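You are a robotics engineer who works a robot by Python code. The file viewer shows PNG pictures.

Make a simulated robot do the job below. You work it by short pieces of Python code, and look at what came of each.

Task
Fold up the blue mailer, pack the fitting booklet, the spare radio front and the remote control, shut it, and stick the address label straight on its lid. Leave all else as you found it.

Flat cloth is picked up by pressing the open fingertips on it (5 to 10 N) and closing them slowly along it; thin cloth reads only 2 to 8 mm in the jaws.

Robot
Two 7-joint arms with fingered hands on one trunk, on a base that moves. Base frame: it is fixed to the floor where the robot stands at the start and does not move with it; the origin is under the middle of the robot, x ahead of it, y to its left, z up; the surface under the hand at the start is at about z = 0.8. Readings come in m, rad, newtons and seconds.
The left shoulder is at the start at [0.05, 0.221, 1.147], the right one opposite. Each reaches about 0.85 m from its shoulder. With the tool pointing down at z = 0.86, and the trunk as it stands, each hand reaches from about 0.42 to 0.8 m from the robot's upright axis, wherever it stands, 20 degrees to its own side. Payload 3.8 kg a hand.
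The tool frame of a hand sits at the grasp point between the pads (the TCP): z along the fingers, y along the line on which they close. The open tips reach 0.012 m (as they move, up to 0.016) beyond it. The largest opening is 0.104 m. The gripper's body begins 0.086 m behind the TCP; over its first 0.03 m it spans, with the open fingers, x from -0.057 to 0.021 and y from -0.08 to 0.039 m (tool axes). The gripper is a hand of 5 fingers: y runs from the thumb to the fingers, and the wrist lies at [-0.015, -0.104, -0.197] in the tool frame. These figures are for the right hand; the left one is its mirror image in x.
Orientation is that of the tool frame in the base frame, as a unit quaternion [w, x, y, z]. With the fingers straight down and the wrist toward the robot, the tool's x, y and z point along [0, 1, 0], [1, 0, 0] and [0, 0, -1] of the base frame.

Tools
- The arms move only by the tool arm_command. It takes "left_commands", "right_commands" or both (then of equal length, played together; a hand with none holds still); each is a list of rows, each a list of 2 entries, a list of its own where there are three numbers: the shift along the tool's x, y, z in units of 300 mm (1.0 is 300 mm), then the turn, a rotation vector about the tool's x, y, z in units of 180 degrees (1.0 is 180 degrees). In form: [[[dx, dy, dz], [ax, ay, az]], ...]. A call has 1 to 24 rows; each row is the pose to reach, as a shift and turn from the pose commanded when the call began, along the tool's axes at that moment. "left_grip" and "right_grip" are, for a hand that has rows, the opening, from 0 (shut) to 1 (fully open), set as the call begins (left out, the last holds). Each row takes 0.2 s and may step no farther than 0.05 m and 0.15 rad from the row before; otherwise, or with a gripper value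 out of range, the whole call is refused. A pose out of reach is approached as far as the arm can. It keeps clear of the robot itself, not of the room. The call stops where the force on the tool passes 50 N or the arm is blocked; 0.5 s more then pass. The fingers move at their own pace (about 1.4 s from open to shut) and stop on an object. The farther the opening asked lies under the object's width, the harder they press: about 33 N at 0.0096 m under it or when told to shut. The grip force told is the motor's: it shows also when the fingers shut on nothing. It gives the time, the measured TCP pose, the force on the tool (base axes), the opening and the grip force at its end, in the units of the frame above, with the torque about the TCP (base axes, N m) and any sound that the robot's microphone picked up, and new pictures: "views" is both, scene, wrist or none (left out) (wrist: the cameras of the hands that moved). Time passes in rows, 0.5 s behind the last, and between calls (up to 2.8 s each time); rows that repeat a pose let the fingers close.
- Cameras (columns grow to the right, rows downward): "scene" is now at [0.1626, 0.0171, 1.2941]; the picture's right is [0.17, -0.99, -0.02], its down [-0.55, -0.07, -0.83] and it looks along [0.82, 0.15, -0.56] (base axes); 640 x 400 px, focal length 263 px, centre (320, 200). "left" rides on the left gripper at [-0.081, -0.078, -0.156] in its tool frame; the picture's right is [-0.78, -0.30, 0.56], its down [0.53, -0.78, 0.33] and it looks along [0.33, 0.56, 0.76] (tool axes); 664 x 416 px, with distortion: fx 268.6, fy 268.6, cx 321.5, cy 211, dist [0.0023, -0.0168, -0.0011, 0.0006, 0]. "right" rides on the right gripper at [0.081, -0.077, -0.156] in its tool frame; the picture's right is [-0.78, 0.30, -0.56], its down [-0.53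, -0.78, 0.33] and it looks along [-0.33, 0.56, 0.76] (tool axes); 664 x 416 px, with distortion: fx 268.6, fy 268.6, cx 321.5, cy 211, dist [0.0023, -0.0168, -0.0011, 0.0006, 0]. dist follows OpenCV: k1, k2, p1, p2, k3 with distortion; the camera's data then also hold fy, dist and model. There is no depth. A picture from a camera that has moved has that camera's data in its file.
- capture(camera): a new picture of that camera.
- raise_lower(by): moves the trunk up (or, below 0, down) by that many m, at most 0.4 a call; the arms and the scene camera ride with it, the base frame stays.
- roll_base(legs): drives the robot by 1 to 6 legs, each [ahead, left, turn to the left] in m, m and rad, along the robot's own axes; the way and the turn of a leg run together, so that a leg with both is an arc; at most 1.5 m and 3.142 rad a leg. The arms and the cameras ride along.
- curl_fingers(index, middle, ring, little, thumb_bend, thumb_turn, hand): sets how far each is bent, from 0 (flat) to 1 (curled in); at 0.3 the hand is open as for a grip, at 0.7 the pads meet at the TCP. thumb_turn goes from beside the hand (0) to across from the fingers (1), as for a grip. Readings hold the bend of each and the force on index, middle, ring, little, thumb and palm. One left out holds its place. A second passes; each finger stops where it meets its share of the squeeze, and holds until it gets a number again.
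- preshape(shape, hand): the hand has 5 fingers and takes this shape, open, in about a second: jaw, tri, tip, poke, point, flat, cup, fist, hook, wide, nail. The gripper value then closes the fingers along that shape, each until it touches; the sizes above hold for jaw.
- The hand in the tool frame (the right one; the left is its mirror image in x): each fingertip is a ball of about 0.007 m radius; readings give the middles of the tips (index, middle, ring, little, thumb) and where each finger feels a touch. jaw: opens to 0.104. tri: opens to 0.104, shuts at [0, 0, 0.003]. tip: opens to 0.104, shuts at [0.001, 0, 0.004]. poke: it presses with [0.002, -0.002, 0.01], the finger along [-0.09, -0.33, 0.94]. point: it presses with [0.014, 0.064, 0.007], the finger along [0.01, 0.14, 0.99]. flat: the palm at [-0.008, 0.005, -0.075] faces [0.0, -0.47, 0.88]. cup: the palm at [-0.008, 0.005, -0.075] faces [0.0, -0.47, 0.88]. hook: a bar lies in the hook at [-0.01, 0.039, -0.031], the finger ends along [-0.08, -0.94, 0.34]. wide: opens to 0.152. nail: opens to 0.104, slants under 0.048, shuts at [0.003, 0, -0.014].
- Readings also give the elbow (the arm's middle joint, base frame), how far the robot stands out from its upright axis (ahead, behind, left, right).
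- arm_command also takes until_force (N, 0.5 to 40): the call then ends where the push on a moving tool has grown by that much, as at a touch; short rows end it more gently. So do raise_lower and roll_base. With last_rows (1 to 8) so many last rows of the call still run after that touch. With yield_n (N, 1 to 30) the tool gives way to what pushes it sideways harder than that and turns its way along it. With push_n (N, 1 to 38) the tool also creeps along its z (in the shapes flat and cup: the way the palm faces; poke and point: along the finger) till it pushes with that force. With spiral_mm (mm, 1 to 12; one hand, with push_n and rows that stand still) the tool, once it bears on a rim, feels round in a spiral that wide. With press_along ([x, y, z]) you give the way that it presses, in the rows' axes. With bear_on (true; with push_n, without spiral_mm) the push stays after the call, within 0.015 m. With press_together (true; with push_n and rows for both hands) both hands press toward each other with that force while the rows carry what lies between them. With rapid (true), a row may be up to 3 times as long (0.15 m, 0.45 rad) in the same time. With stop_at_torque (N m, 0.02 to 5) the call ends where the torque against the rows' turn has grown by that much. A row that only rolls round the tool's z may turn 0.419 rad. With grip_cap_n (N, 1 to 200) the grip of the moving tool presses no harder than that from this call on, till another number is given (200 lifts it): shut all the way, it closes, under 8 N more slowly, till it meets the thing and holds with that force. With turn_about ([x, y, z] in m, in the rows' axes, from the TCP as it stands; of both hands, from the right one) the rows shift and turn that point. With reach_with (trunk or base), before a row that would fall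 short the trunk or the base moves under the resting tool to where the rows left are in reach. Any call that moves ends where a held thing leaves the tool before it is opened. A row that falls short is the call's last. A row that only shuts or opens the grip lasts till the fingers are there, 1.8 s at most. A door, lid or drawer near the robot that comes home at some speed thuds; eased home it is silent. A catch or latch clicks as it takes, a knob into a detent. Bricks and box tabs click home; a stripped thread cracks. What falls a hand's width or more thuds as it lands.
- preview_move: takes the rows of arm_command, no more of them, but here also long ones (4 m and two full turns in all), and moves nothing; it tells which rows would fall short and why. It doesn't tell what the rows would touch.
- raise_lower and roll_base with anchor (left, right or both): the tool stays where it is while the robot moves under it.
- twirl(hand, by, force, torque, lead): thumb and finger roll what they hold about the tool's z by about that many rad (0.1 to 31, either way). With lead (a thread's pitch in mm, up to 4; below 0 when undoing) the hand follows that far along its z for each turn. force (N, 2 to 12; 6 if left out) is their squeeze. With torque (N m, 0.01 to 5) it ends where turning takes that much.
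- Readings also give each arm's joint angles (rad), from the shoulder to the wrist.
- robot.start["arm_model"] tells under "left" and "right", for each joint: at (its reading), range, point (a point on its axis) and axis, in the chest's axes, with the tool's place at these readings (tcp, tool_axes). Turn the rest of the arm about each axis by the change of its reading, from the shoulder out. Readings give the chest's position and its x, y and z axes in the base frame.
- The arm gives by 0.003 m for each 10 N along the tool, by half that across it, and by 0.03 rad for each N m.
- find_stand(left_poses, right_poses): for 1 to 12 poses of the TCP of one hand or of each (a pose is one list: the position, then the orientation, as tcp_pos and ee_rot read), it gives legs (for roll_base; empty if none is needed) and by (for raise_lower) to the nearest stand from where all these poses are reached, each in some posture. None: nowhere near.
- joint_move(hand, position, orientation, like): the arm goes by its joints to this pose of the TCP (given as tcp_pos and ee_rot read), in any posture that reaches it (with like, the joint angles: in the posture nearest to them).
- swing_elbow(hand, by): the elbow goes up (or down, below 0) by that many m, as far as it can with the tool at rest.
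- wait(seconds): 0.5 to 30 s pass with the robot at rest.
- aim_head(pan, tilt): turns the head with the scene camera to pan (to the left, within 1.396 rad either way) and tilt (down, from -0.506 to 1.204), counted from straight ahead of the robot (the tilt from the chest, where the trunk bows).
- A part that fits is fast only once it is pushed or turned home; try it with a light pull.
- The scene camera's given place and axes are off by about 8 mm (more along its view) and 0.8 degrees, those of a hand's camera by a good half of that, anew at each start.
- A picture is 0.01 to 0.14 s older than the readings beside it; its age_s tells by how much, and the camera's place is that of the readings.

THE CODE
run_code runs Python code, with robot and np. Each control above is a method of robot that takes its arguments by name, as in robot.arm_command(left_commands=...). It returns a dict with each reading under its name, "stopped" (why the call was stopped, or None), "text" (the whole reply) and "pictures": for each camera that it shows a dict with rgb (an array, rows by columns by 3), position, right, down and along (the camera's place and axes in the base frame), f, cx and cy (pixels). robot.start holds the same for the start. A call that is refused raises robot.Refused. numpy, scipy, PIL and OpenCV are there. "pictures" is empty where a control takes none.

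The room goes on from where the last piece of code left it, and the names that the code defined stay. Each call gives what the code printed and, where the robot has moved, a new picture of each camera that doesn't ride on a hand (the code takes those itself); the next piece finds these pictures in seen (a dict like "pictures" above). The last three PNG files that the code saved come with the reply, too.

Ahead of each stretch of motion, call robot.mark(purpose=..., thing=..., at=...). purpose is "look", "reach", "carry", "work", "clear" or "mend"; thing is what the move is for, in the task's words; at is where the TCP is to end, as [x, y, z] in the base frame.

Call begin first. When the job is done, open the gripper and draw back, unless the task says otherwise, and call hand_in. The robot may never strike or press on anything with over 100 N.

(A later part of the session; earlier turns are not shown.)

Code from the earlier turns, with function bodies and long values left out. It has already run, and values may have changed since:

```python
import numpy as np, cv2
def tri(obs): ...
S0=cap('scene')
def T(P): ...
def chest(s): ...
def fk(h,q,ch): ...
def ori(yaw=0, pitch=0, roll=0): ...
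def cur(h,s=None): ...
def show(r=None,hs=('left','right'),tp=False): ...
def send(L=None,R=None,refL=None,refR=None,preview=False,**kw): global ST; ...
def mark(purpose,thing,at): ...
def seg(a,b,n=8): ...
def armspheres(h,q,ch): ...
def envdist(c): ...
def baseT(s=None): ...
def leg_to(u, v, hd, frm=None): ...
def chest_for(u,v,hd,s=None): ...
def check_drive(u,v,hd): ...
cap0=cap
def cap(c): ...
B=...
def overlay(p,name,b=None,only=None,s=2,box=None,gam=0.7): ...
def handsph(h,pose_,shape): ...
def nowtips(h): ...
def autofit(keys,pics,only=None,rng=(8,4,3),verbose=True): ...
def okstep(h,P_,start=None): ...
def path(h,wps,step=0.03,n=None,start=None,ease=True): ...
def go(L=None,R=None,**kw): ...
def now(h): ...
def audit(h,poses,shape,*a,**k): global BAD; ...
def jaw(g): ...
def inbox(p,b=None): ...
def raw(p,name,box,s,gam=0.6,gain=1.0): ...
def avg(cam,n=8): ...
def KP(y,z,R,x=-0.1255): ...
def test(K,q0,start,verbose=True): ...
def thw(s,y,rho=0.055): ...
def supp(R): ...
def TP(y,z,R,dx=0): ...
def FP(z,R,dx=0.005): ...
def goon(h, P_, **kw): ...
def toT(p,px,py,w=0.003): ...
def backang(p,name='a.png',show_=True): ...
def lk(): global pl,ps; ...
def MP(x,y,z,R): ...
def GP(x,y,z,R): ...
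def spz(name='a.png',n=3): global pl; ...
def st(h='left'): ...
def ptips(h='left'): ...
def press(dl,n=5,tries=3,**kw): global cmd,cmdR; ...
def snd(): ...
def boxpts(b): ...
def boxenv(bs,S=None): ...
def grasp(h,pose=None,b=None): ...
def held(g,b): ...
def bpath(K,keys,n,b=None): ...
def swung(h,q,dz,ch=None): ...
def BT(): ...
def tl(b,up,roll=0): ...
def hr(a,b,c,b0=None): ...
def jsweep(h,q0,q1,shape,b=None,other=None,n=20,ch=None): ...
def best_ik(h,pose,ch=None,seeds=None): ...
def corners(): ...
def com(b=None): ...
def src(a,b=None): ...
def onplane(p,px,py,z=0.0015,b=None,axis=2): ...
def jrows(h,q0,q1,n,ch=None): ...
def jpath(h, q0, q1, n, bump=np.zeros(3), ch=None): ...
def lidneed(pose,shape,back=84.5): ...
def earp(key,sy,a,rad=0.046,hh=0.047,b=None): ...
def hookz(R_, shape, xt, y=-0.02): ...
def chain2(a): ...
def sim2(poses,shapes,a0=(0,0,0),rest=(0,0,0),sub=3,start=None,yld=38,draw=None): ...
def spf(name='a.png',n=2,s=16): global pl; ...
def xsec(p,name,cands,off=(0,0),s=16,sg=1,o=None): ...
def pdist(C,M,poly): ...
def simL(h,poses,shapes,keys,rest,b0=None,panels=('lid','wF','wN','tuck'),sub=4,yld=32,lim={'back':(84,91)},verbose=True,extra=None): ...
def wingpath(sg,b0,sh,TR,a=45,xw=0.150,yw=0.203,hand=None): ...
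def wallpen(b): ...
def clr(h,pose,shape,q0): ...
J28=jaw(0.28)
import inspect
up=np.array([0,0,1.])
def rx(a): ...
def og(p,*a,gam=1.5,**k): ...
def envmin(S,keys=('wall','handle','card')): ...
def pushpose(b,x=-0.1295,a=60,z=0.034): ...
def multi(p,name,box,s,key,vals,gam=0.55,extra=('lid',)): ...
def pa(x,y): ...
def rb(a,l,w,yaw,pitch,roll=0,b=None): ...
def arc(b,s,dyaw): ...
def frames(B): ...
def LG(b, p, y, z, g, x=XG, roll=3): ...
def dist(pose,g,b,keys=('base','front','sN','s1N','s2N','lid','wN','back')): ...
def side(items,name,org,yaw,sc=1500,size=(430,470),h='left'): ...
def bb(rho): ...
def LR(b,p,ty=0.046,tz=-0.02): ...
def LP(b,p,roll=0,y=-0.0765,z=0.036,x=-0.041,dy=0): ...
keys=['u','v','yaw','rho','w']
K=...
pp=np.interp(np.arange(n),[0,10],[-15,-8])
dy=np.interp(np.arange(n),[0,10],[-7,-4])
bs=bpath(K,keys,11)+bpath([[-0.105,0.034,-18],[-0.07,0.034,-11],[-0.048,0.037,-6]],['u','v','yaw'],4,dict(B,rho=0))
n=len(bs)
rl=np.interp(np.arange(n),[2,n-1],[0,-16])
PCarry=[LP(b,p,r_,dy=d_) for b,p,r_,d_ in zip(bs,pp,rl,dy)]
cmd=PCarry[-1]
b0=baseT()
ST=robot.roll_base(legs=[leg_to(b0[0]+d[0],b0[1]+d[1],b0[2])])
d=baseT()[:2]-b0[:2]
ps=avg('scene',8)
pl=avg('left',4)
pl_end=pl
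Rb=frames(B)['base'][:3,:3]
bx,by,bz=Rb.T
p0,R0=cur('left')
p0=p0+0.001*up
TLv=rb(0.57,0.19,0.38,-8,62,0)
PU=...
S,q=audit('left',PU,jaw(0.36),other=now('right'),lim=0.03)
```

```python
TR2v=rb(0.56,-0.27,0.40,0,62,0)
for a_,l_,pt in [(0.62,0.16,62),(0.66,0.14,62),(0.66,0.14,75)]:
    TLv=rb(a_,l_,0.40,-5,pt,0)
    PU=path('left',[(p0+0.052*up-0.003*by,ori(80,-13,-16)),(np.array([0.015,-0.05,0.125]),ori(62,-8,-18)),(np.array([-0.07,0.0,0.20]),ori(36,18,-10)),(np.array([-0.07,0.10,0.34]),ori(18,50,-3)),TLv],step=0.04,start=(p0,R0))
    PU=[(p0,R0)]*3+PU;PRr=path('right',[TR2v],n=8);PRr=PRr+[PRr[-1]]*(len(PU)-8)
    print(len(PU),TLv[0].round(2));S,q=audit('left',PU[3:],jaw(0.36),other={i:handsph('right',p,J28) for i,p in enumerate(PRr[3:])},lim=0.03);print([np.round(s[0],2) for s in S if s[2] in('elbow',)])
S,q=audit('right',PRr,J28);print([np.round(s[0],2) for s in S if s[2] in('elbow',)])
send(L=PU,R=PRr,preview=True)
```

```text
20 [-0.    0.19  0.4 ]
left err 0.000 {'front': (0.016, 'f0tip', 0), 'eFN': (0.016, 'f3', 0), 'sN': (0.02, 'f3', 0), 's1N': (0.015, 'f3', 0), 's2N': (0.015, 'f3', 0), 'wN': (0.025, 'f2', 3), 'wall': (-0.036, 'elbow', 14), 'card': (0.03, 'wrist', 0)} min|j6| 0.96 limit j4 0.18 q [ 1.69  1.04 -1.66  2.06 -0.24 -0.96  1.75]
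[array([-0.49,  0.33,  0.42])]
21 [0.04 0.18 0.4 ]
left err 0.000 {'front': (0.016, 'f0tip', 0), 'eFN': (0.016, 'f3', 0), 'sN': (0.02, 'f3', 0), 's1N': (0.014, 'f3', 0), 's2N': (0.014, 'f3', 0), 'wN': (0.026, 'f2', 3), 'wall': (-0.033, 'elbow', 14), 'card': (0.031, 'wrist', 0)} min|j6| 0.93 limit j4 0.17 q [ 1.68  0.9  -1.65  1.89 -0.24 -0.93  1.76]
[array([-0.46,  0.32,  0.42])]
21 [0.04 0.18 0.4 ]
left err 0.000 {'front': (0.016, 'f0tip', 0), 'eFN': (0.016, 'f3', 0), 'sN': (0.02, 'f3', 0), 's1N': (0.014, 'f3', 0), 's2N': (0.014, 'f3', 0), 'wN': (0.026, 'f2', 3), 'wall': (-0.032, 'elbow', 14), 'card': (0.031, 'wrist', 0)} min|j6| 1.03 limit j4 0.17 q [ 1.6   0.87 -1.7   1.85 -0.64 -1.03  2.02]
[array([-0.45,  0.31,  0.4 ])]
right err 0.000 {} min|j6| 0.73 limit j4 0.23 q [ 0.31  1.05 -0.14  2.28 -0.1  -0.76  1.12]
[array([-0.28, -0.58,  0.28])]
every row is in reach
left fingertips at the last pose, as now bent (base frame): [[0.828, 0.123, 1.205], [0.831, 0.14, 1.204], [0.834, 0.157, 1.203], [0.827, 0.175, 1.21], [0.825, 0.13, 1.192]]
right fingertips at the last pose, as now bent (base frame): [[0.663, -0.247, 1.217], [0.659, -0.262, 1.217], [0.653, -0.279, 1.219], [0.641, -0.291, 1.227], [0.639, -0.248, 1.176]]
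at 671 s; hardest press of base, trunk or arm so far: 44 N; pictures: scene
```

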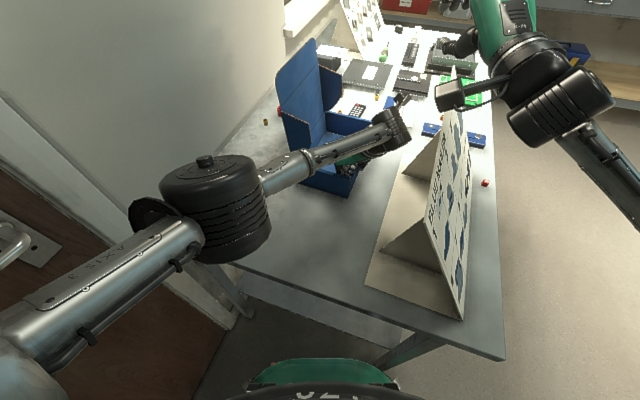

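```python
for a_,l_,pt in [(0.66,0.06,62),(0.70,0.08,62)]:
    TLv=rb(a_,l_,0.41,-3,pt,0)
    PU=path('left',[(p0+0.052*up-0.003*by,ori(80,-13,-16)),(np.array([0.035,-0.05,0.135]),ori(62,-6,-18)),(np.array([0.005,-0.03,0.225]),ori(38,18,-10)),(np.array([0.015,0.02,0.345]),ori(22,46,-3)),TLv],step=0.04,start=(p0,R0))
    PU=[(p0,R0)]*3+PU;PRr=path('right',[TR2v],n=7);PRr=PRr+[PRr[-1]]*(len(PU)-7)
    print(len(PU),TLv[0].round(2));S,q=audit('left',PU[3:],jaw(0.36),other={i:handsph('right',p,J28) for i,p in enumerate(PRr[3:])},lim=0.03);print([np.round(s[0],2) for s in S if s[2] in('elbow',)])
```

```text
19 [0.07 0.11 0.41]
left err 0.000 {'front': (0.016, 'f0tip', 0), 'eFN': (0.016, 'f3', 0), 'sN': (0.02, 'f3', 0), 's1N': (0.014, 'f3', 0), 's2N': (0.014, 'f3', 0), 'wN': (0.025, 'f3', 3), 'wall': (0.018, 'elbow', 15), 'card': (0.031, 'wrist', 0), 'other': (0.023, 'cam', 'cam', 9)} min|j6| 1.13 limit j2 0.18 q [ 1.75  0.64 -1.7   1.81 -0.15 -1.13  1.74]
[array([-0.39,  0.28,  0.44])]
20 [0.1  0.14 0.41]
left err 0.000 {'front': (0.016, 'f0tip', 0), 'eFN': (0.016, 'f3', 0), 'sN': (0.02, 'f3', 0), 's1N': (0.014, 'f3', 0), 's2N': (0.014, 'f3', 0), 'wN': (0.025, 'f3', 3), 'wall': (0.021, 'elbow', 16), 'card': (0.031, 'wrist', 0), 'other': (0.022, 'cam', 'cam', 9)} min|j6| 1.00 limit j2 0.18 q [ 1.73  0.63 -1.69  1.66 -0.17 -1.    1.76]
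[array([-0.39,  0.27,  0.43])]
at 671 s; hardest press of base, trunk or arm so far: 44 N; pictures: none, as the robot has not moved
```

```python
PU=path('left',[(p0+0.052*up-0.003*by,ori(80,-13,-16)),(np.array([0.025,-0.05,0.13]),ori(62,-6,-18)),(np.array([-0.035,0.0,0.19]),ori(36,16,-10))],step=0.036,start=(p0,R0))
PU=[(p0,R0)]*3+PU;PRr=path('right',[TR2v],n=7);PRr=PRr+[PRr[-1]]*(len(PU)-7)
print(len(PU));S,q=audit('left',PU[3:],jaw(0.36),other={i:handsph('right',p,J28) for i,p in enumerate(PRr[3:])},lim=0.03);assert not BAD;print([np.round(s[0],2) for s in S if s[2] in('elbow',)])
mark('clear','blue mailer',PU[-1][0])
r=send(L=PU,R=PRr,left_grip=0.36,grip_cap_n=40);show();snd();assert not r['stopped']
ps=avg('scene',3);pl=avg('left',3)
autofit(['u','v','yaw'],[ps,pl],rng=(8,5,3),only=['base','front','lid','tuck','sF','wF'])
raw(pl,'b.png',(0,0,664,416),2,gam=0.9);pl_end2=pl
```

```text
13
left err 0.000 {'front': (0.016, 'f0tip', 0), 'eFN': (0.015, 'f3', 0), 'sN': (0.019, 'f3', 0), 's1N': (0.014, 'f3', 0), 's2N': (0.014, 'f3', 0), 'wN': (0.021, 'f2', 6), 'card': (0.032, 'wrist', 0)} min|j6| 1.43 limit j2 0.18 q [ 1.43  0.42 -1.56  1.89  0.43 -1.61  1.83]
[array([-0.35,  0.23,  0.36])]
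t 673.8 stopped: None []
  left [-0.034   0.0009  0.19  ] [ 35.9  16.1 -10.1] F [-0.1 -0.2  0. ] gap 0.0384 ff [0.1, 0.0, 0.0, 0.0, 0.1, 0.0] elb [-0.35  0.23  0.38] []
  right [ 0.0873 -0.2372  0.3976] [19.6 61.7 -0. ] F [0.  0.1 0. ] gap 0.0322 ff [0.0, 0.0, 0.1, 0.1, 0.0, 0.0] elb [-0.29 -0.58  0.27] []
['t: 673.8', 'hardest press of base, trunk or arm so far: 44 N', 'stops so far: 1']
{'u': 0.1065, 'v': 0.0166, 'yaw': -1.9} n [34, 140] med 1.23
at 674 s; hardest press of base, trunk or arm so far: 44 N; pictures: scene, b.png
```

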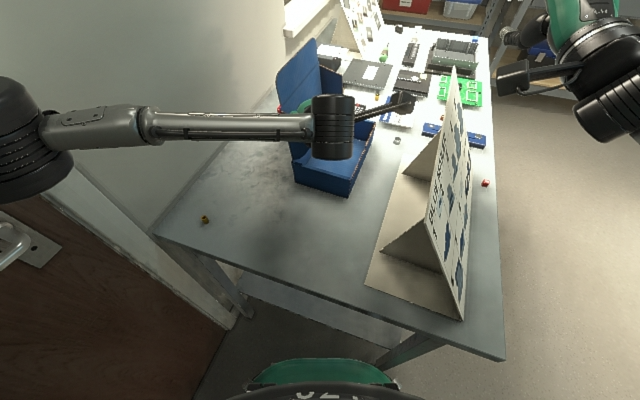

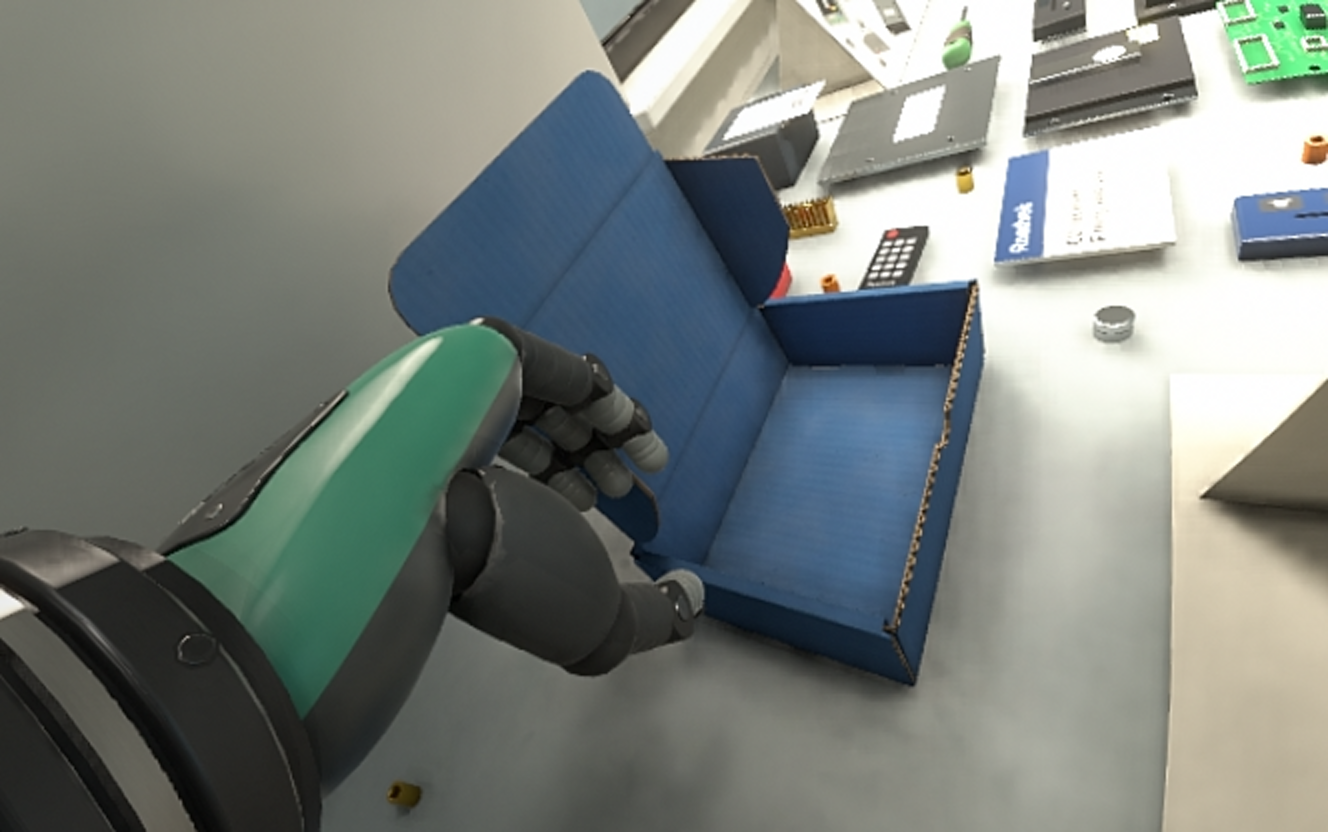

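```python
ch=chest(ST);q0=np.array(ST['left_joint angles'])
for dz in (-0.06,-0.12,-0.16):
    q=swung('left',q0,dz);print(dz,q.round(2),T(fk('left',q,ch)[2][3]).round(2))
q=swung('left',q0,-0.14);TLv=rb(0.59,0.17,0.39,-5,62,0)
PU=path('left',[(np.array([-0.05,0.07,0.31]),ori(24,42,-4)),TLv],step=0.042)
S,q=audit('left',PU,jaw(0.36),other=now('right'),q0=q,lim=0.04);print(len(PU),[np.round(s[0],2) for s in S if s[2] in('elbow',)])
```

```text
-0.06 [ 1.28  0.41 -1.41  1.88  0.31 -1.65  1.71] [-0.36  0.22  0.32]
-0.12 [ 1.03  0.34 -1.17  1.88  0.1  -1.7   1.49] [-0.38  0.2   0.26]
-0.16 [ 0.85  0.25 -1.    1.88 -0.07 -1.7   1.32] [-0.39  0.17  0.22]
left err 0.000 {'wN': (0.029, 'f1tip', 0), 'wall': (-0.03, 'elbow', 7), 'handle': (0.001, 'elbow', 3)} min|j6| 0.92 limit j4 0.26 q [ 1.    1.04 -0.95  2.18 -0.26 -0.92  1.42]
8 [array([-0.52,  0.32,  0.33])]
at 674 s; hardest press of base, trunk or arm so far: 44 N; pictures: none, as the robot has not moved
```

```python
for dz in (-0.2,-0.24):
  q1=swung('left',q0,dz);print(dz,q1.round(2),T(fk('left',q1,ch)[2][3]).round(2))
  for a_,l_ in ((0.60,0.10),(0.62,0.17)):
    TLv=rb(a_,l_,0.39,-5,62,0)
    PU=path('left',[(np.array([-0.04,0.04,0.31]),ori(24,42,-4)),TLv],step=0.042)
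    S,q=audit('left',PU,jaw(0.36),other=now('right'),q0=q1,lim=0.04);print(len(PU),[np.round(s[0],2) for s in S if s[2] in('elbow',)])
```

```text
-0.2 [ 0.65  0.09 -0.8   1.89 -0.29 -1.66  1.09] [-0.41  0.11  0.18]
left err 0.000 {'wN': (0.029, 'f1tip', 0), 'wall': (0.048, 'elbow', 7), 'handle': (-0.022, 'elbow', 7)} min|j6| 0.96 limit j4 0.33 q [ 0.77  0.58 -0.68  2.1  -0.34 -0.96  1.01]
8 [array([-0.46,  0.25,  0.23])]
left err 0.000 {'wN': (0.031, 'f1tip', 0), 'wall': (0.02, 'elbow', 8), 'handle': (-0.037, 'elbow', 8)} min|j6| 0.79 limit j4 0.31 q [ 0.7   0.73 -0.54  2.07 -0.2  -0.79  1.01]
9 [array([-0.5 ,  0.27,  0.24])]
-0.24 [ 0.4  -0.22 -0.57  1.89 -0.59 -1.51  0.77] [-0.44  0.01  0.15]
left err 0.000 {'wN': (0.029, 'f1tip', 0)} min|j6| 0.84 limit j2 0.20 q [ 0.54  0.24 -0.41  2.1  -0.31 -0.84  0.57]
8 [array([-0.45,  0.16,  0.17])]
left err 0.000 {'wN': (0.031, 'f1tip', 0), 'handle': (0.032, 'elbow', 8)} min|j6| 0.74 limit j2 0.20 q [ 0.53  0.37 -0.26  2.07 -0.09 -0.74  0.51]
9 [array([-0.47,  0.19,  0.18])]
at 674 s; hardest press of base, trunk or arm so far: 44 N; pictures: none, as the robot has not moved
```

```python
TLv=rb(0.60,0.10,0.39,-5,62,0)
mark('clear','blue mailer',TLv[0])
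ST=robot.swing_elbow(hand='left',by=-0.23);show(hs=('left',))
PU=path('left',[(np.array([-0.04,0.04,0.31]),ori(24,42,-4)),TLv],step=0.042)
S,q=audit('left',PU,jaw(0.36),other=now('right'),lim=0.04);assert not BAD;print(len(PU),[np.round(s[0],2) for s in S if s[2] in('elbow',)])
r=go(L=PU);show()
mark('look','way to the front of the table',TLv[0])
ST=robot.aim_head(pan=-1.05,tilt=0.85);ps=cap('scene');raw(ps,'a.png',(0,0,640,400),2)
```

```text
t 675.8 stopped: None []
  left [-3.190e-02  1.000e-04  1.909e-01] [36.1 15.9 -9.9] F [ 0.5 -0.3 -0.2] gap 0.0384 ff [0.1, 0.1, 0.0, 0.0, 0.1, 0.0] elb [-0.42  0.06  0.16] []
left err 0.000 {'wN': (0.029, 'f1tip', 0), 'handle': (0.015, 'elbow', 7)} min|j6| 0.90 limit j4 0.33 q [ 0.64  0.42 -0.53  2.11 -0.33 -0.9   0.8 ]
Traceback (most recent call last):
  File "code450", line 5, in <module>
    S,q=audit('left',PU,jaw(0.36),other=now('right'),lim=0.04);assert not BAD;print(len(PU),[np.round(s[0],2) for s in S if s[2] in('elbow',)])
                                                                      ^^^^^^^
AssertionError
at 676 s; hardest press of base, trunk or arm so far: 44 N; pictures: scene
```

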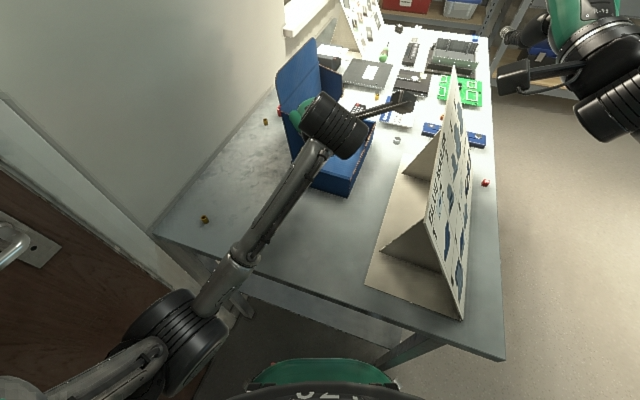

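```python
TLv=rb(0.61,0.04,0.39,-5,62,0)
PU=path('left',[(np.array([-0.035,0.015,0.31]),ori(24,42,-4)),TLv],step=0.042)
S,q=audit('left',PU,jaw(0.36),other=now('right'),lim=0.04);assert not BAD;print(len(PU),[np.round(s[0],2) for s in S if s[2] in('elbow',)])
mark('clear','blue mailer',TLv[0])
r=go(L=PU);show()
mark('look','way to the front of the table',TLv[0])
ST=robot.aim_head(pan=-1.05,tilt=0.85);ps=cap('scene');raw(ps,'a.png',(0,0,640,400),2)
```

```text
left err 0.000 {'wN': (0.028, 'f1tip', 0), 'handle': (0.044, 'elbow', 7), 'other': (0.048, 'cam', 'cam', 2)} min|j6| 0.96 limit j2 0.36 q [ 0.74  0.29 -0.66  1.99 -0.46 -0.96  0.85]
8 [array([-0.42,  0.18,  0.2 ])]
t 677.8 stopped: None []
  left [0.0279 0.0711 0.3913] [14.4 61.9 -0.1] F [ 0.2 -0.1 -0.5] gap 0.0384 ff [0.1, 0.0, 0.0, 0.1, 0.0, 0.0] elb [-0.42  0.21  0.23] []
  right [ 0.0876 -0.2376  0.3974] [19.6 61.7 -0. ] F [-0.  -0.4  0.3] gap 0.0322 ff [0.0, 0.1, 0.1, 0.1, 0.1, 0.0] elb [-0.29 -0.58  0.27] []
at 679 s; hardest press of base, trunk or arm so far: 44 N; pictures: scene, a.png
```

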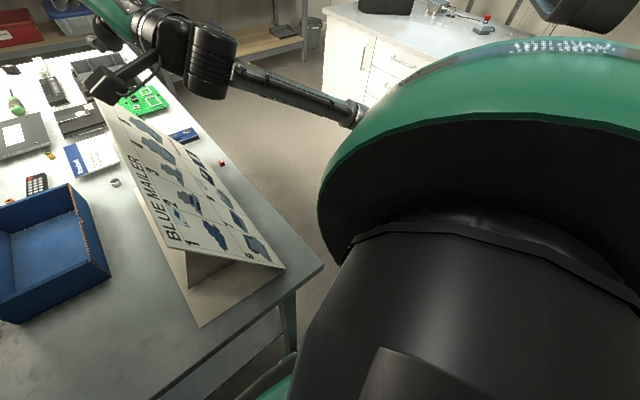

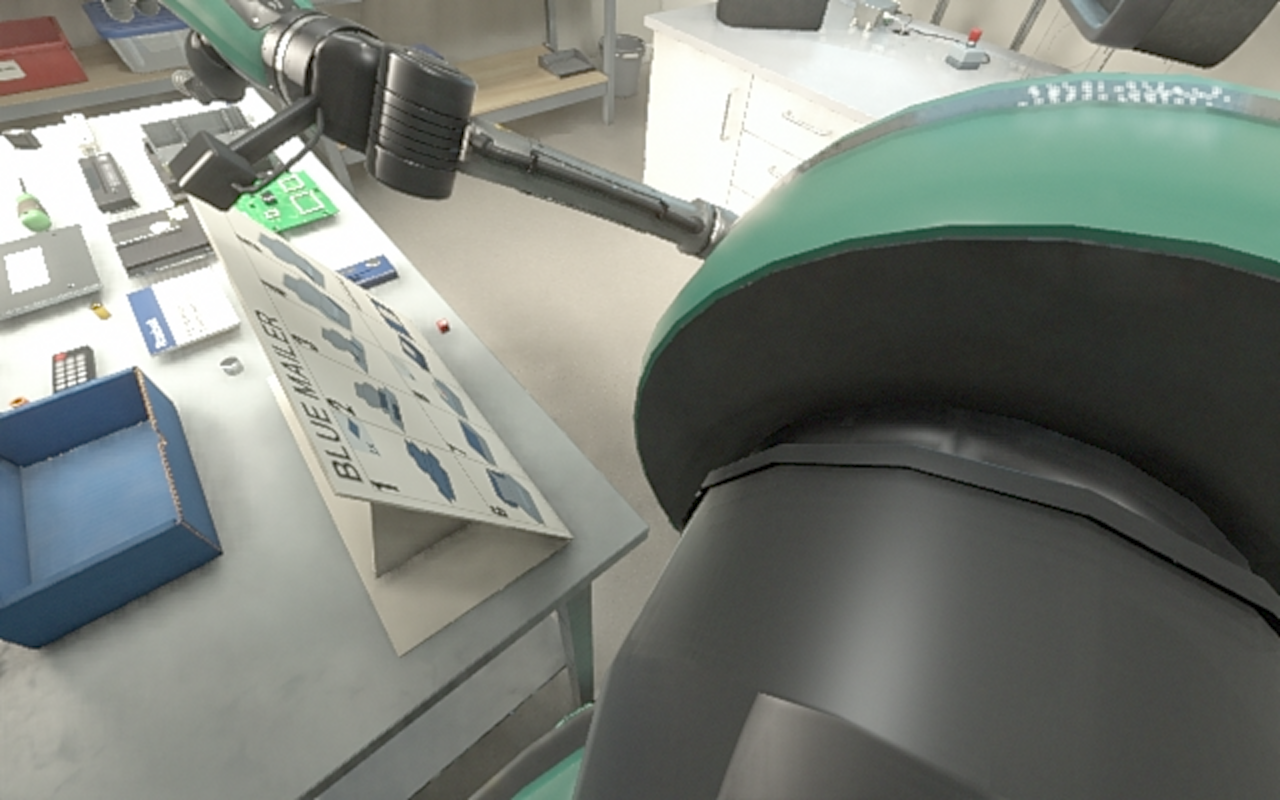

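```python
print('floor corner',toT(ps,322,93,-0.8).round(2), T(ps['position']).round(2))
for h_ in (0.0,0.05,0.1,0.15): print(h_,toT(ps,324,11,h_).round(2),toT(ps,430,56,h_).round(2))
print('shelf foot',toT(ps,304,62,-0.8).round(2))
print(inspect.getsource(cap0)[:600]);print(baseT(robot.start) if 'robot x, y, heading' in robot.start else None)
raw(S0,'a.png',(0,0,640,400),2);p_=robot.start['pictures'];print(p_.keys())
if 'right' in p_: raw(p_['right'],'b.png',(0,0,664,416),2)
pr=cap('right');raw(pr,'c.png',(0,0,664,416),2)
```

```text
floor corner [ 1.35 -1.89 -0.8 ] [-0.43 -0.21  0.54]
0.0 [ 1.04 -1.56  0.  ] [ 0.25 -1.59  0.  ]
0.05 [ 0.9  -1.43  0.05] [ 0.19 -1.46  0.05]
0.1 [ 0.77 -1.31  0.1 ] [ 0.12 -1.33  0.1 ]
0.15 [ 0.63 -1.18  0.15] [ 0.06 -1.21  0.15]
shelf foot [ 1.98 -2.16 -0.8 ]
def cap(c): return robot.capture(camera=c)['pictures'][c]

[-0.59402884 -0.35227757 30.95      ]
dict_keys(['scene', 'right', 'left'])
at 679 s; hardest press of base, trunk or arm so far: 44 N; pictures: a.png, b.png, c.png
```

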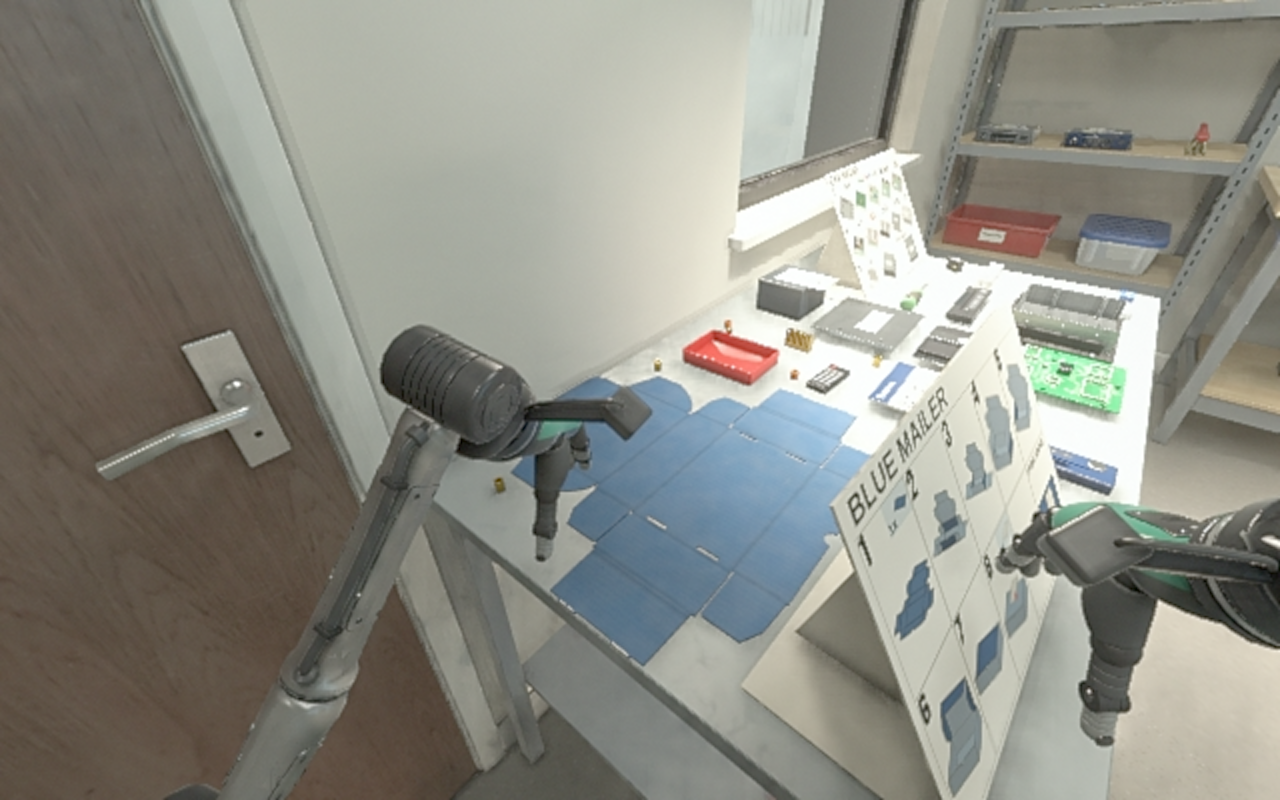

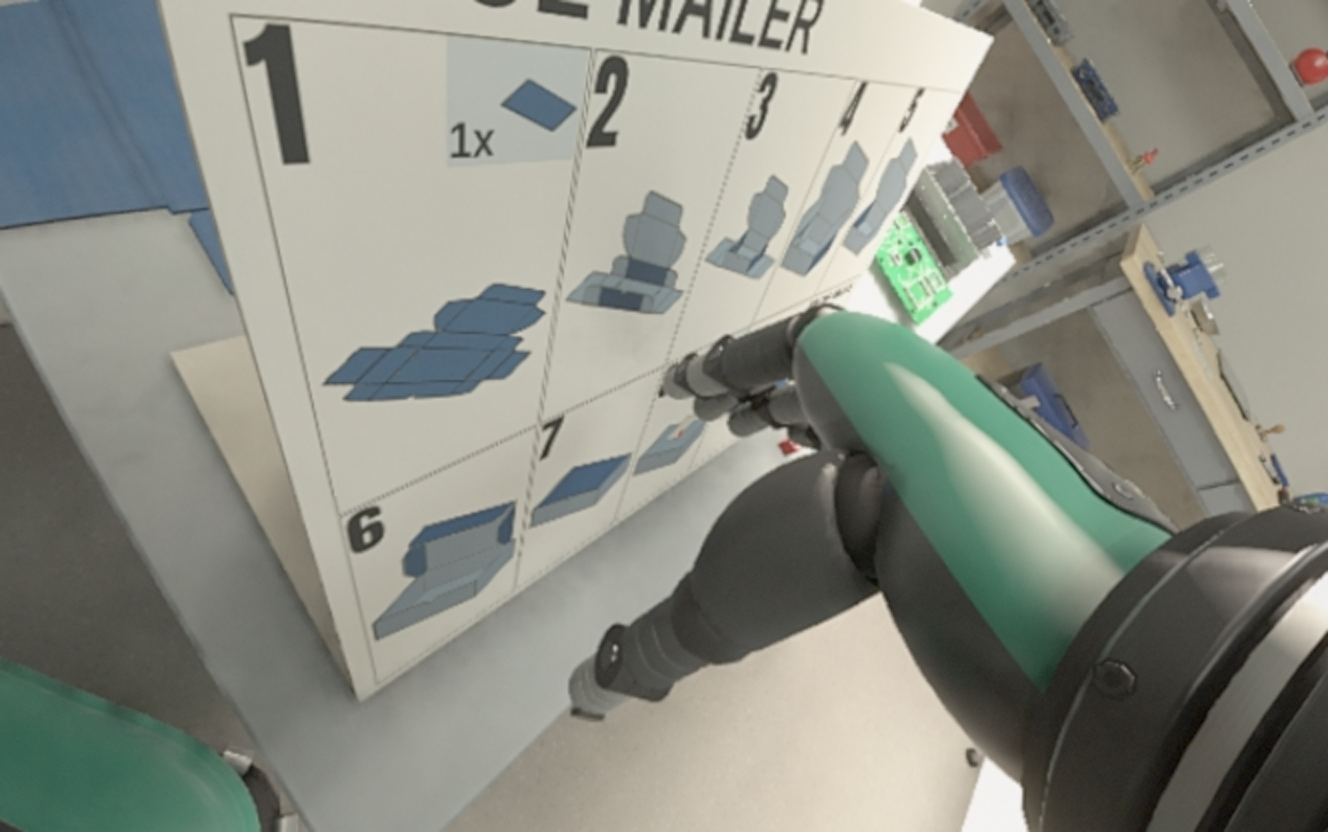

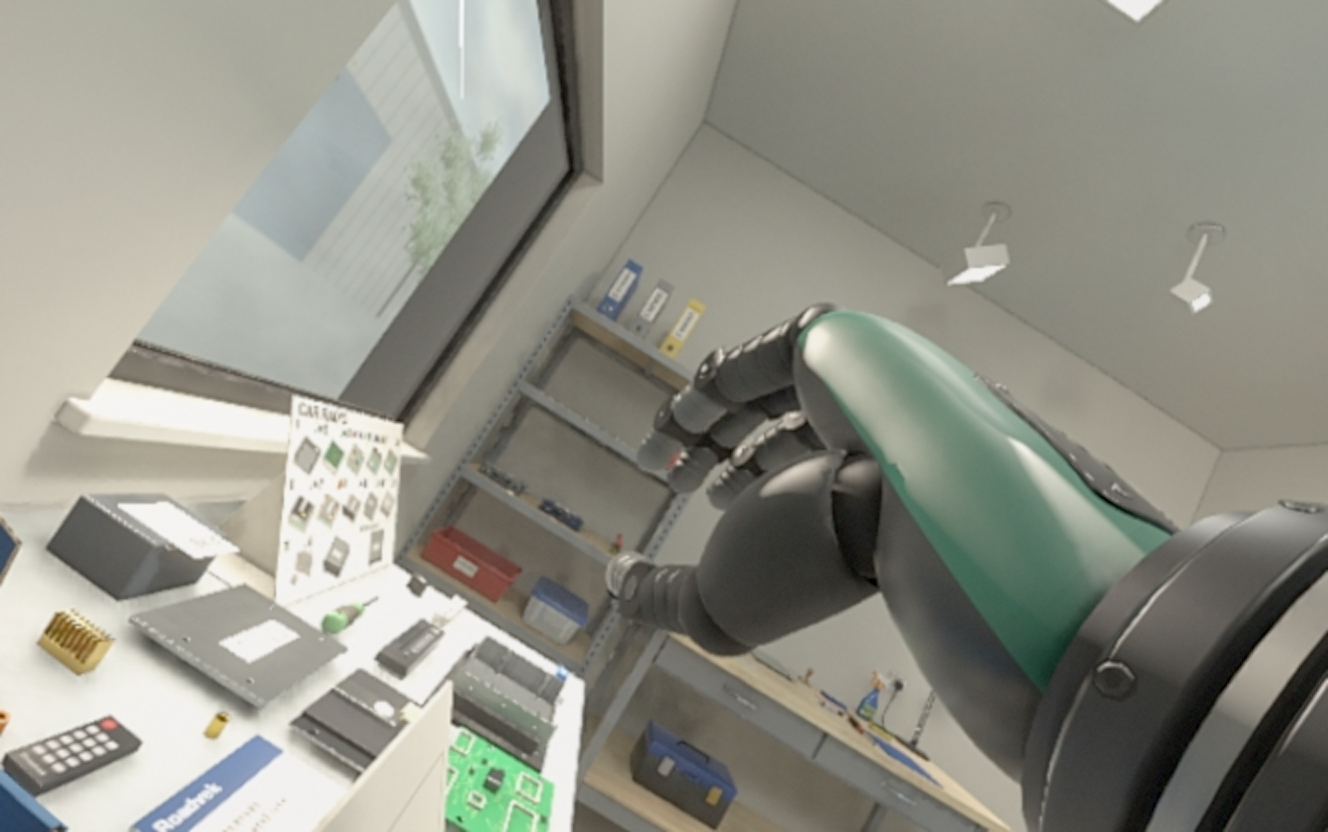

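```python
print('caster',toT(p_['right'],486,380,-0.8).round(2))
ps=avg('scene',10);pr=avg('right',6);pl=avg('left',6);ps_e3,pr_e3,pl_e3=ps,pr,pl
raw(pl_end2,'a.png',(400,40,664,190),5,gam=1.3);raw(ps,'b.png',(0,70,220,210),6,gam=1.3);raw(pl_end,'c.png',(440,0,664,260),4,gam=0.8)
```

```text
caster [ 1.19 -1.83 -0.8 ]
at 679 s; hardest press of base, trunk or arm so far: 44 N; pictures: a.png, b.png, c.png
```

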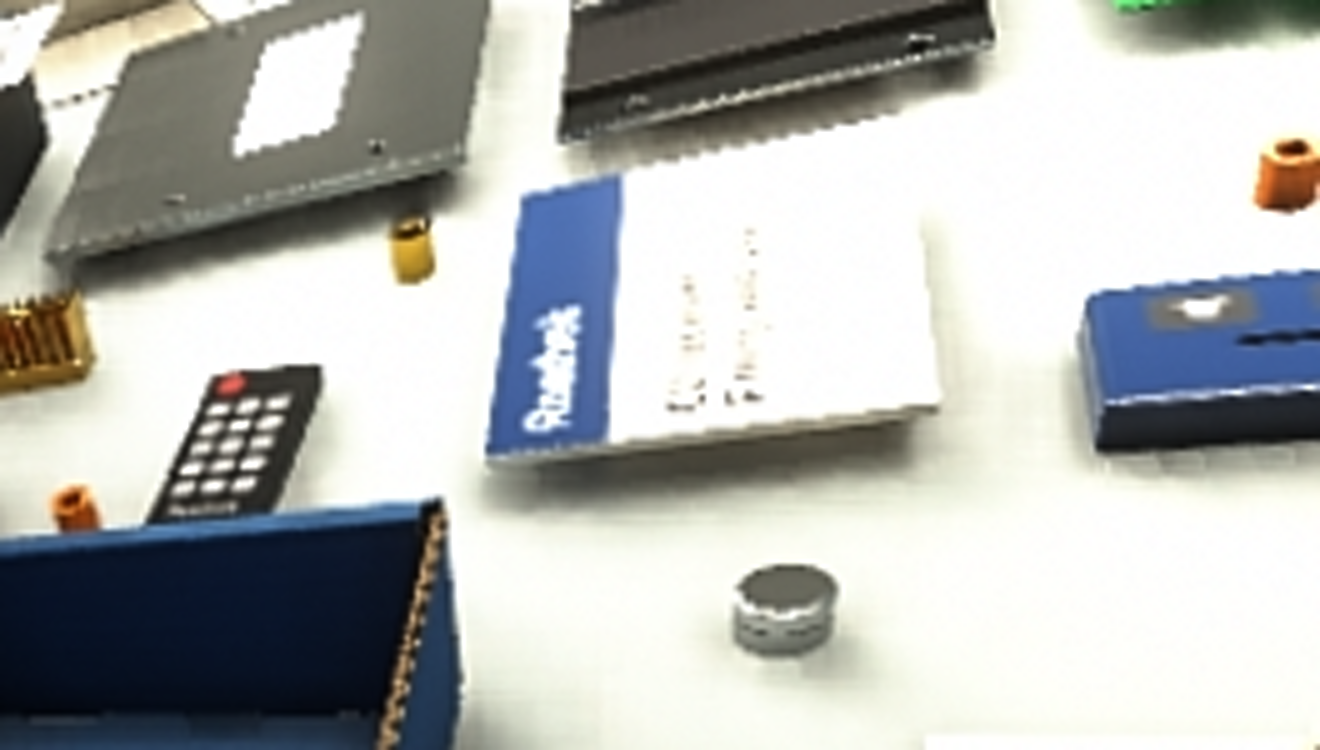

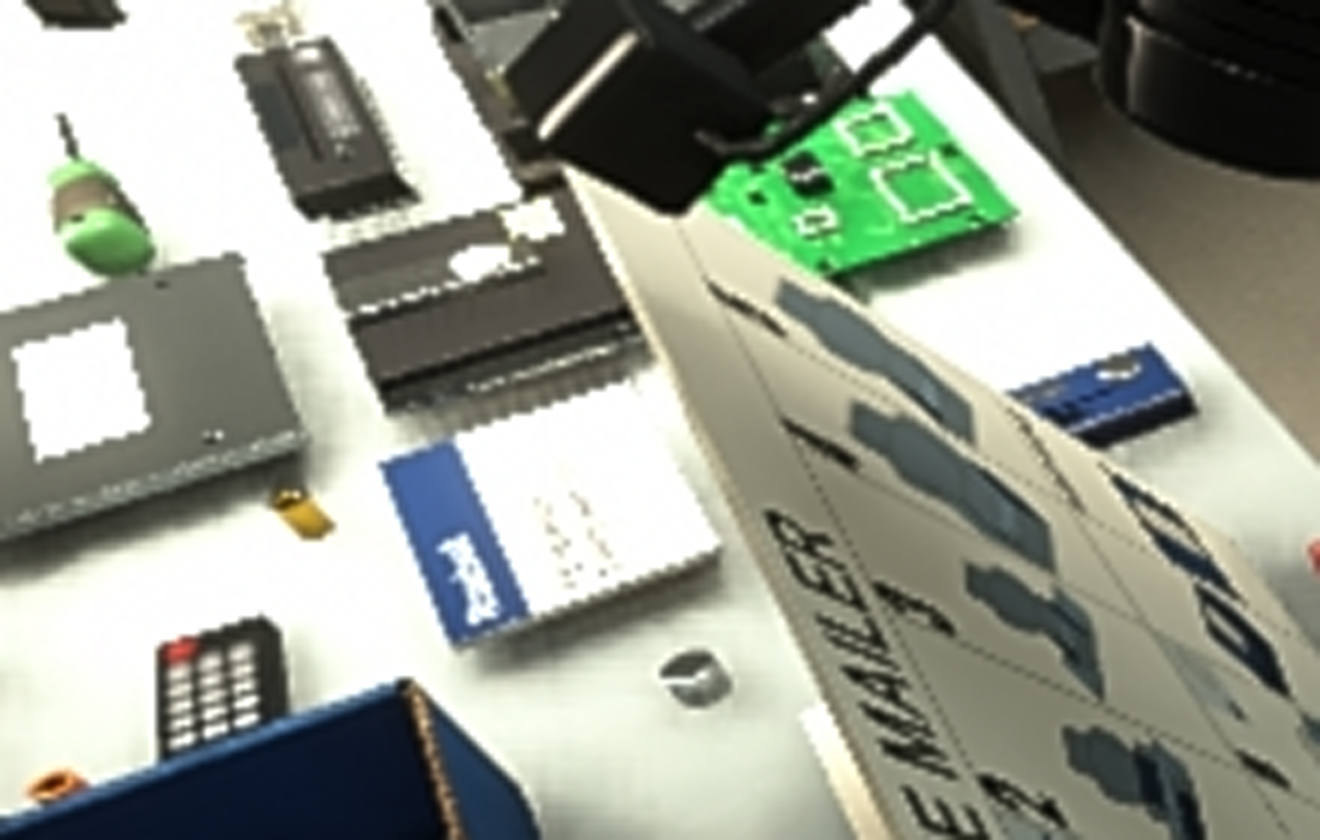

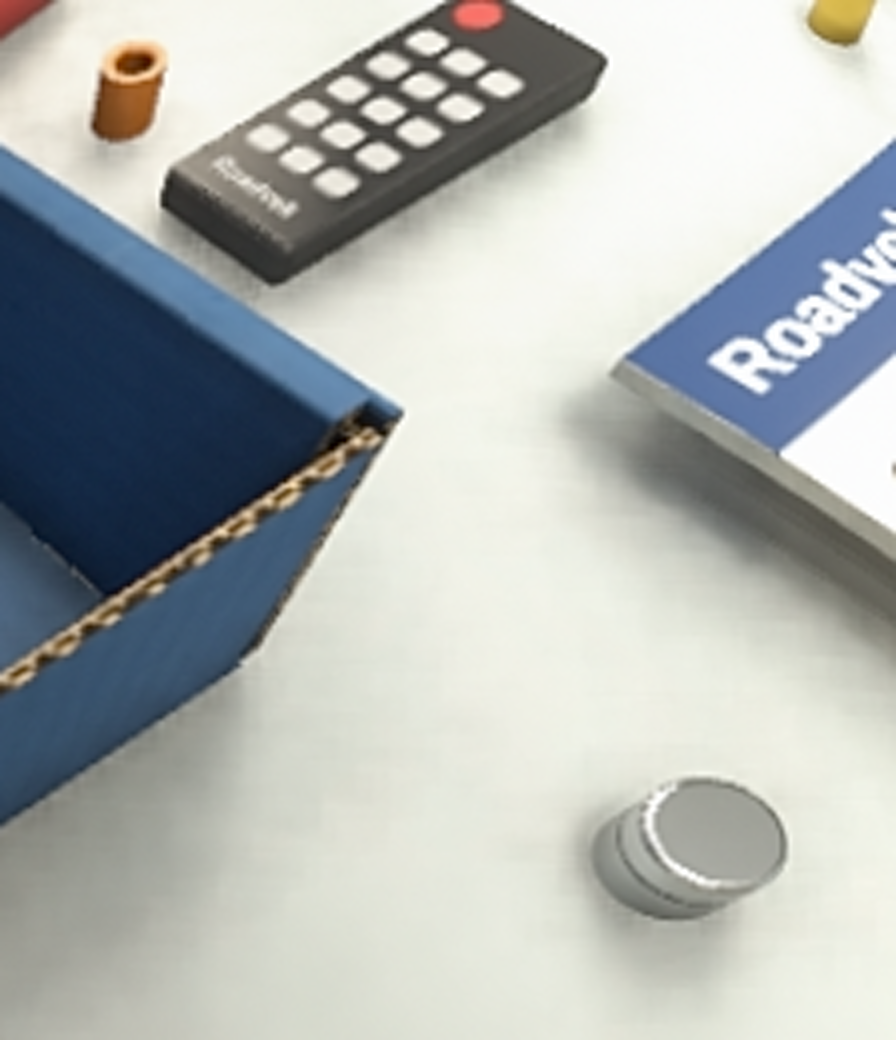

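```python
def A_(x,y): return (pl_end2,400+x/5-0.4,40+y/5-0.4)
def B_(x,y): return (ps_e3,x/6-0.42,70+y/6-0.42)
def C_(x,y): return (pl_end,440+x/4-0.38,y/4-0.38)
def tr(nm,*o):
    X,e=tri(list(o));print(nm,T(X).round(4),[float(np.linalg.norm(a).round(1)) for a in e]);return T(X)
tr('book top NL',A_(488,455),B_(450,638),C_(622,360))
tr('book top FL',A_(522,193),B_(380,463))
tr('book top NR',A_(942,402),B_(720,545))
tr('book band N',A_(607,441),B_(528,612),C_(780,453))
tr('remote red',A_(231,384),B_(179,650),C_(477,15))
tr('remote FR top',A_(322,367),B_(272,620),C_(606,60))
tr('knob top',A_(787,585),B_(692,668),C_(715,835))
tr('orange top',A_(72,494),B_(55,783),C_(132,60))
tr('yellow top',A_(410,226),B_(289,497))
print('knob base',toT(*C_(665,862),0).round(3),'orange base',toT(*C_(124,120),0).round(3),'yellow base',toT(*C_(840,22),0).round(3))
print('remote base',[toT(*C_(x,y),0).round(3) for x,y in ((163,208),(277,285),(598,88))])
print('book bottom NL px',[toT(*C_(611,373),h_).round(4) for h_ in (0.01,0.015,0.02)])
```

```text
book top NL [ 0.3139 -0.0645  0.0165] [1.0, 1.4, 2.9]
book top FL [ 0.5156 -0.0581 -0.016 ] [0.7, 0.6]
book top NR [ 0.3216 -0.1704  0.0085] [0.2, 0.1]
book band N [ 0.3224 -0.0938  0.0093] [0.6, 0.4, 0.6]
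remote red [0.3782 0.0221 0.0137] [0.9, 1.4, 2.2]
remote FR top [ 0.3874 -0.0064  0.0082] [0.8, 2.2, 4.5]
knob top [ 0.2573 -0.1366  0.0021] [1.1, 0.5, 2.2]
orange top [0.3149 0.0652 0.0203] [0.9, 2.0, 2.2]
yellow top [ 0.5487 -0.0129 -0.0383] [0.5, 0.5]
knob base [ 0.248 -0.135  0.   ] orange base [0.323 0.07  0.   ] yellow base [ 0.457 -0.028  0.   ]
remote base [array([0.307, 0.04 , 0.   ]), array([0.304, 0.004, 0.   ]), array([ 0.395, -0.004,  0.   ])]
book bottom NL px [array([ 0.317 , -0.0615,  0.01  ]), array([ 0.3117, -0.0627,  0.015 ]), array([ 0.3064, -0.0639,  0.02  ])]
at 679 s; hardest press of base, trunk or arm so far: 44 N; pictures: none, as the robot has not moved
```

```python
FOOT=np.array([(0.22,0.18),(0.22,-0.18),(0.19,-0.245),(0.11,-0.32),(0,-0.30),(-0.35,-0.13),(-0.35,0.13),(0,0.30),(0.11,0.32),(0.19,0.245)])
def simdrive(wps,verbose=True):
    b=baseT();legs=[];worst={};tr_=[]
    for wp in wps:
        l=leg_to(*wp,frm=b);legs.append(l)
        for s in np.linspace(0,1,15):
            th=l[2]*s;V=np.eye(2) if abs(th)<1e-6 else np.array([[np.sin(th),-(1-np.cos(th))],[1-np.cos(th),np.sin(th)]])/th
            a=np.radians(b[2]);Rz=np.array([[np.cos(a),-np.sin(a)],[np.sin(a),np.cos(a)]]);c=b[:2]+Rz@V@(np.array(l[:2])*s);hd=b[2]+np.degrees(th);tr_.append((*c,hd))
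        b=np.array(wp,float)
    bp_=boxpts(B)
    for i,(u,v,hd) in enumerate(tr_):
        a=np.radians(hd);Rz=np.array([[np.cos(a),-np.sin(a)],[np.sin(a),np.cos(a)]]);F_=np.concatenate([seg(FOOT[j],FOOT[(j+1)%10],8) for j in range(10)])@Rz.T+[u,v]
        D={'shelf':(np.hypot(np.maximum(0,-0.25-F_[:,0]),np.maximum(0,-0.35-F_[:,1])).min(),''),'top':(np.hypot(max(0,-0.266-u),max(0,-0.42-v)),''),'rear v':(F_[:,1].min(),'')}
        ch=chest_for(u,v,hd)
        for h in ('left','right'):
            q=np.array(ST[h+'_joint angles']);p,R,_,_=fk(h,q,ch)
            for c,r_,n in [s for s in armspheres(h,q,ch) if s[2] in('upper','elbow','fore')]+handsph(h,(T(p),BT().T@R),nowtips(h)):
                e=envdist(c);e['box']=np.linalg.norm(bp_-c,axis=1).min();e['card2']=np.linalg.norm([max(0,0.72-c[0]),max(0,0.05-c[1]),max(0,c[2]-0.3)])
                for k,d in e.items():
                    if k not in D or d-r_<D[k][0]: D[k]=(d-r_,h[0]+n)
        for k,(d,n) in D.items():
            if k not in worst or d<worst[k][0]: worst[k]=(round(float(d),3),n,i)
    print(worst);return legs
legs=simdrive([(-0.57,-0.50,30),(-0.28,-0.76,58),(0.42,-0.665,115)]);print(np.round(legs,2))
legs=simdrive([(-0.57,-0.48,32),(-0.30,-0.74,62),(0.15,-0.72,95),(0.42,-0.665,115)]);print(np.round(legs,2))
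```

```text
{'shelf': (0.014, '', 0), 'top': (0.245, '', 44), 'rear v': (-1.178, '', 34), 'wall': (0.088, 'lelbow', 0), 'handle': (0.015, 'lelbow', 0), 'card': (0.073, 'lwrist', 11), 'table': (0.174, 'lelbow', 34), 'box': (0.09, 'lthumbtip', 0), 'card2': (0.286, 'rf3tip', 44)}
[[-0.17 -0.28  0.18]
 [ 0.03 -0.39  0.49]
 [ 0.14 -0.72  0.99]]
{'shelf': (0.014, '', 0), 'top': (0.245, '', 59), 'rear v': (-1.135, '', 35), 'wall': (0.088, 'lelbow', 0), 'handle': (0.015, 'lelbow', 0), 'card': (0.073, 'lthumb', 26), 'table': (0.168, 'lelbow', 39), 'box': (0.09, 'lthumbtip', 0), 'card2': (0.286, 'rf3tip', 59)}
[[-0.17 -0.26  0.22]
 [-0.01 -0.38  0.52]
 [ 0.11 -0.44  0.58]
 [-0.02 -0.28  0.35]]
at 679 s; hardest press of base, trunk or arm so far: 44 N; pictures: none, as the robot has not moved
```

```python
legs=simdrive([(-0.57,-0.48,30),(-0.33,-0.735,55),(0.12,-0.735,92),(0.42,-0.665,115)])
bF=np.array([0.42,-0.665,115]);mark('reach','fitting booklet',rb(0.56,-0.27,0.40,0,62,0,b=bF)[0])
ST=robot.roll_base(legs=legs);show();snd();print(baseT())
if not ST['stopped']:
    ST=robot.aim_head(pan=-0.12,tilt=0.85)
ps=avg('scene',8);raw(ps,'a.png',(0,0,640,400),2,gam=1.0)
```

```text
{'shelf': (0.014, '', 0), 'top': (0.245, '', 59), 'rear v': (-1.144, '', 37), 'wall': (0.088, 'lelbow', 0), 'handle': (0.015, 'lelbow', 0), 'card': (0.074, 'lthumb', 40), 'table': (0.167, 'lelbow', 40), 'box': (0.09, 'lthumbtip', 0), 'card2': (0.286, 'rf3tip', 59)}
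t 688.8 stopped: None []
  left [ 0.1206 -0.1263  0.3908] [ 1.109e+02  6.220e+01 -1.000e-01] F [-0.1 -1.1  0.2] gap 0.0384 ff [0.0, 0.0, 0.0, 0.1, 0.1, 0.1] elb [ 0.04 -0.58  0.22] []
  right [ 0.4187 -0.0299  0.3977] [ 1.161e+02  6.180e+01 -1.000e-01] F [-1.  -0.7 -0.9] gap 0.0322 ff [0.0, 0.0, 0.0, 0.0, 0.0, 0.0] elb [ 0.8  -0.36  0.27] []
['t: 688.8', 'hardest press of base, trunk or arm so far: 44 N', 'stops so far: 1']
[  0.42744761  -0.65237096 116.49259881]
at 690 s; hardest press of base, trunk or arm so far: 44 N; pictures: scene, a.png
```

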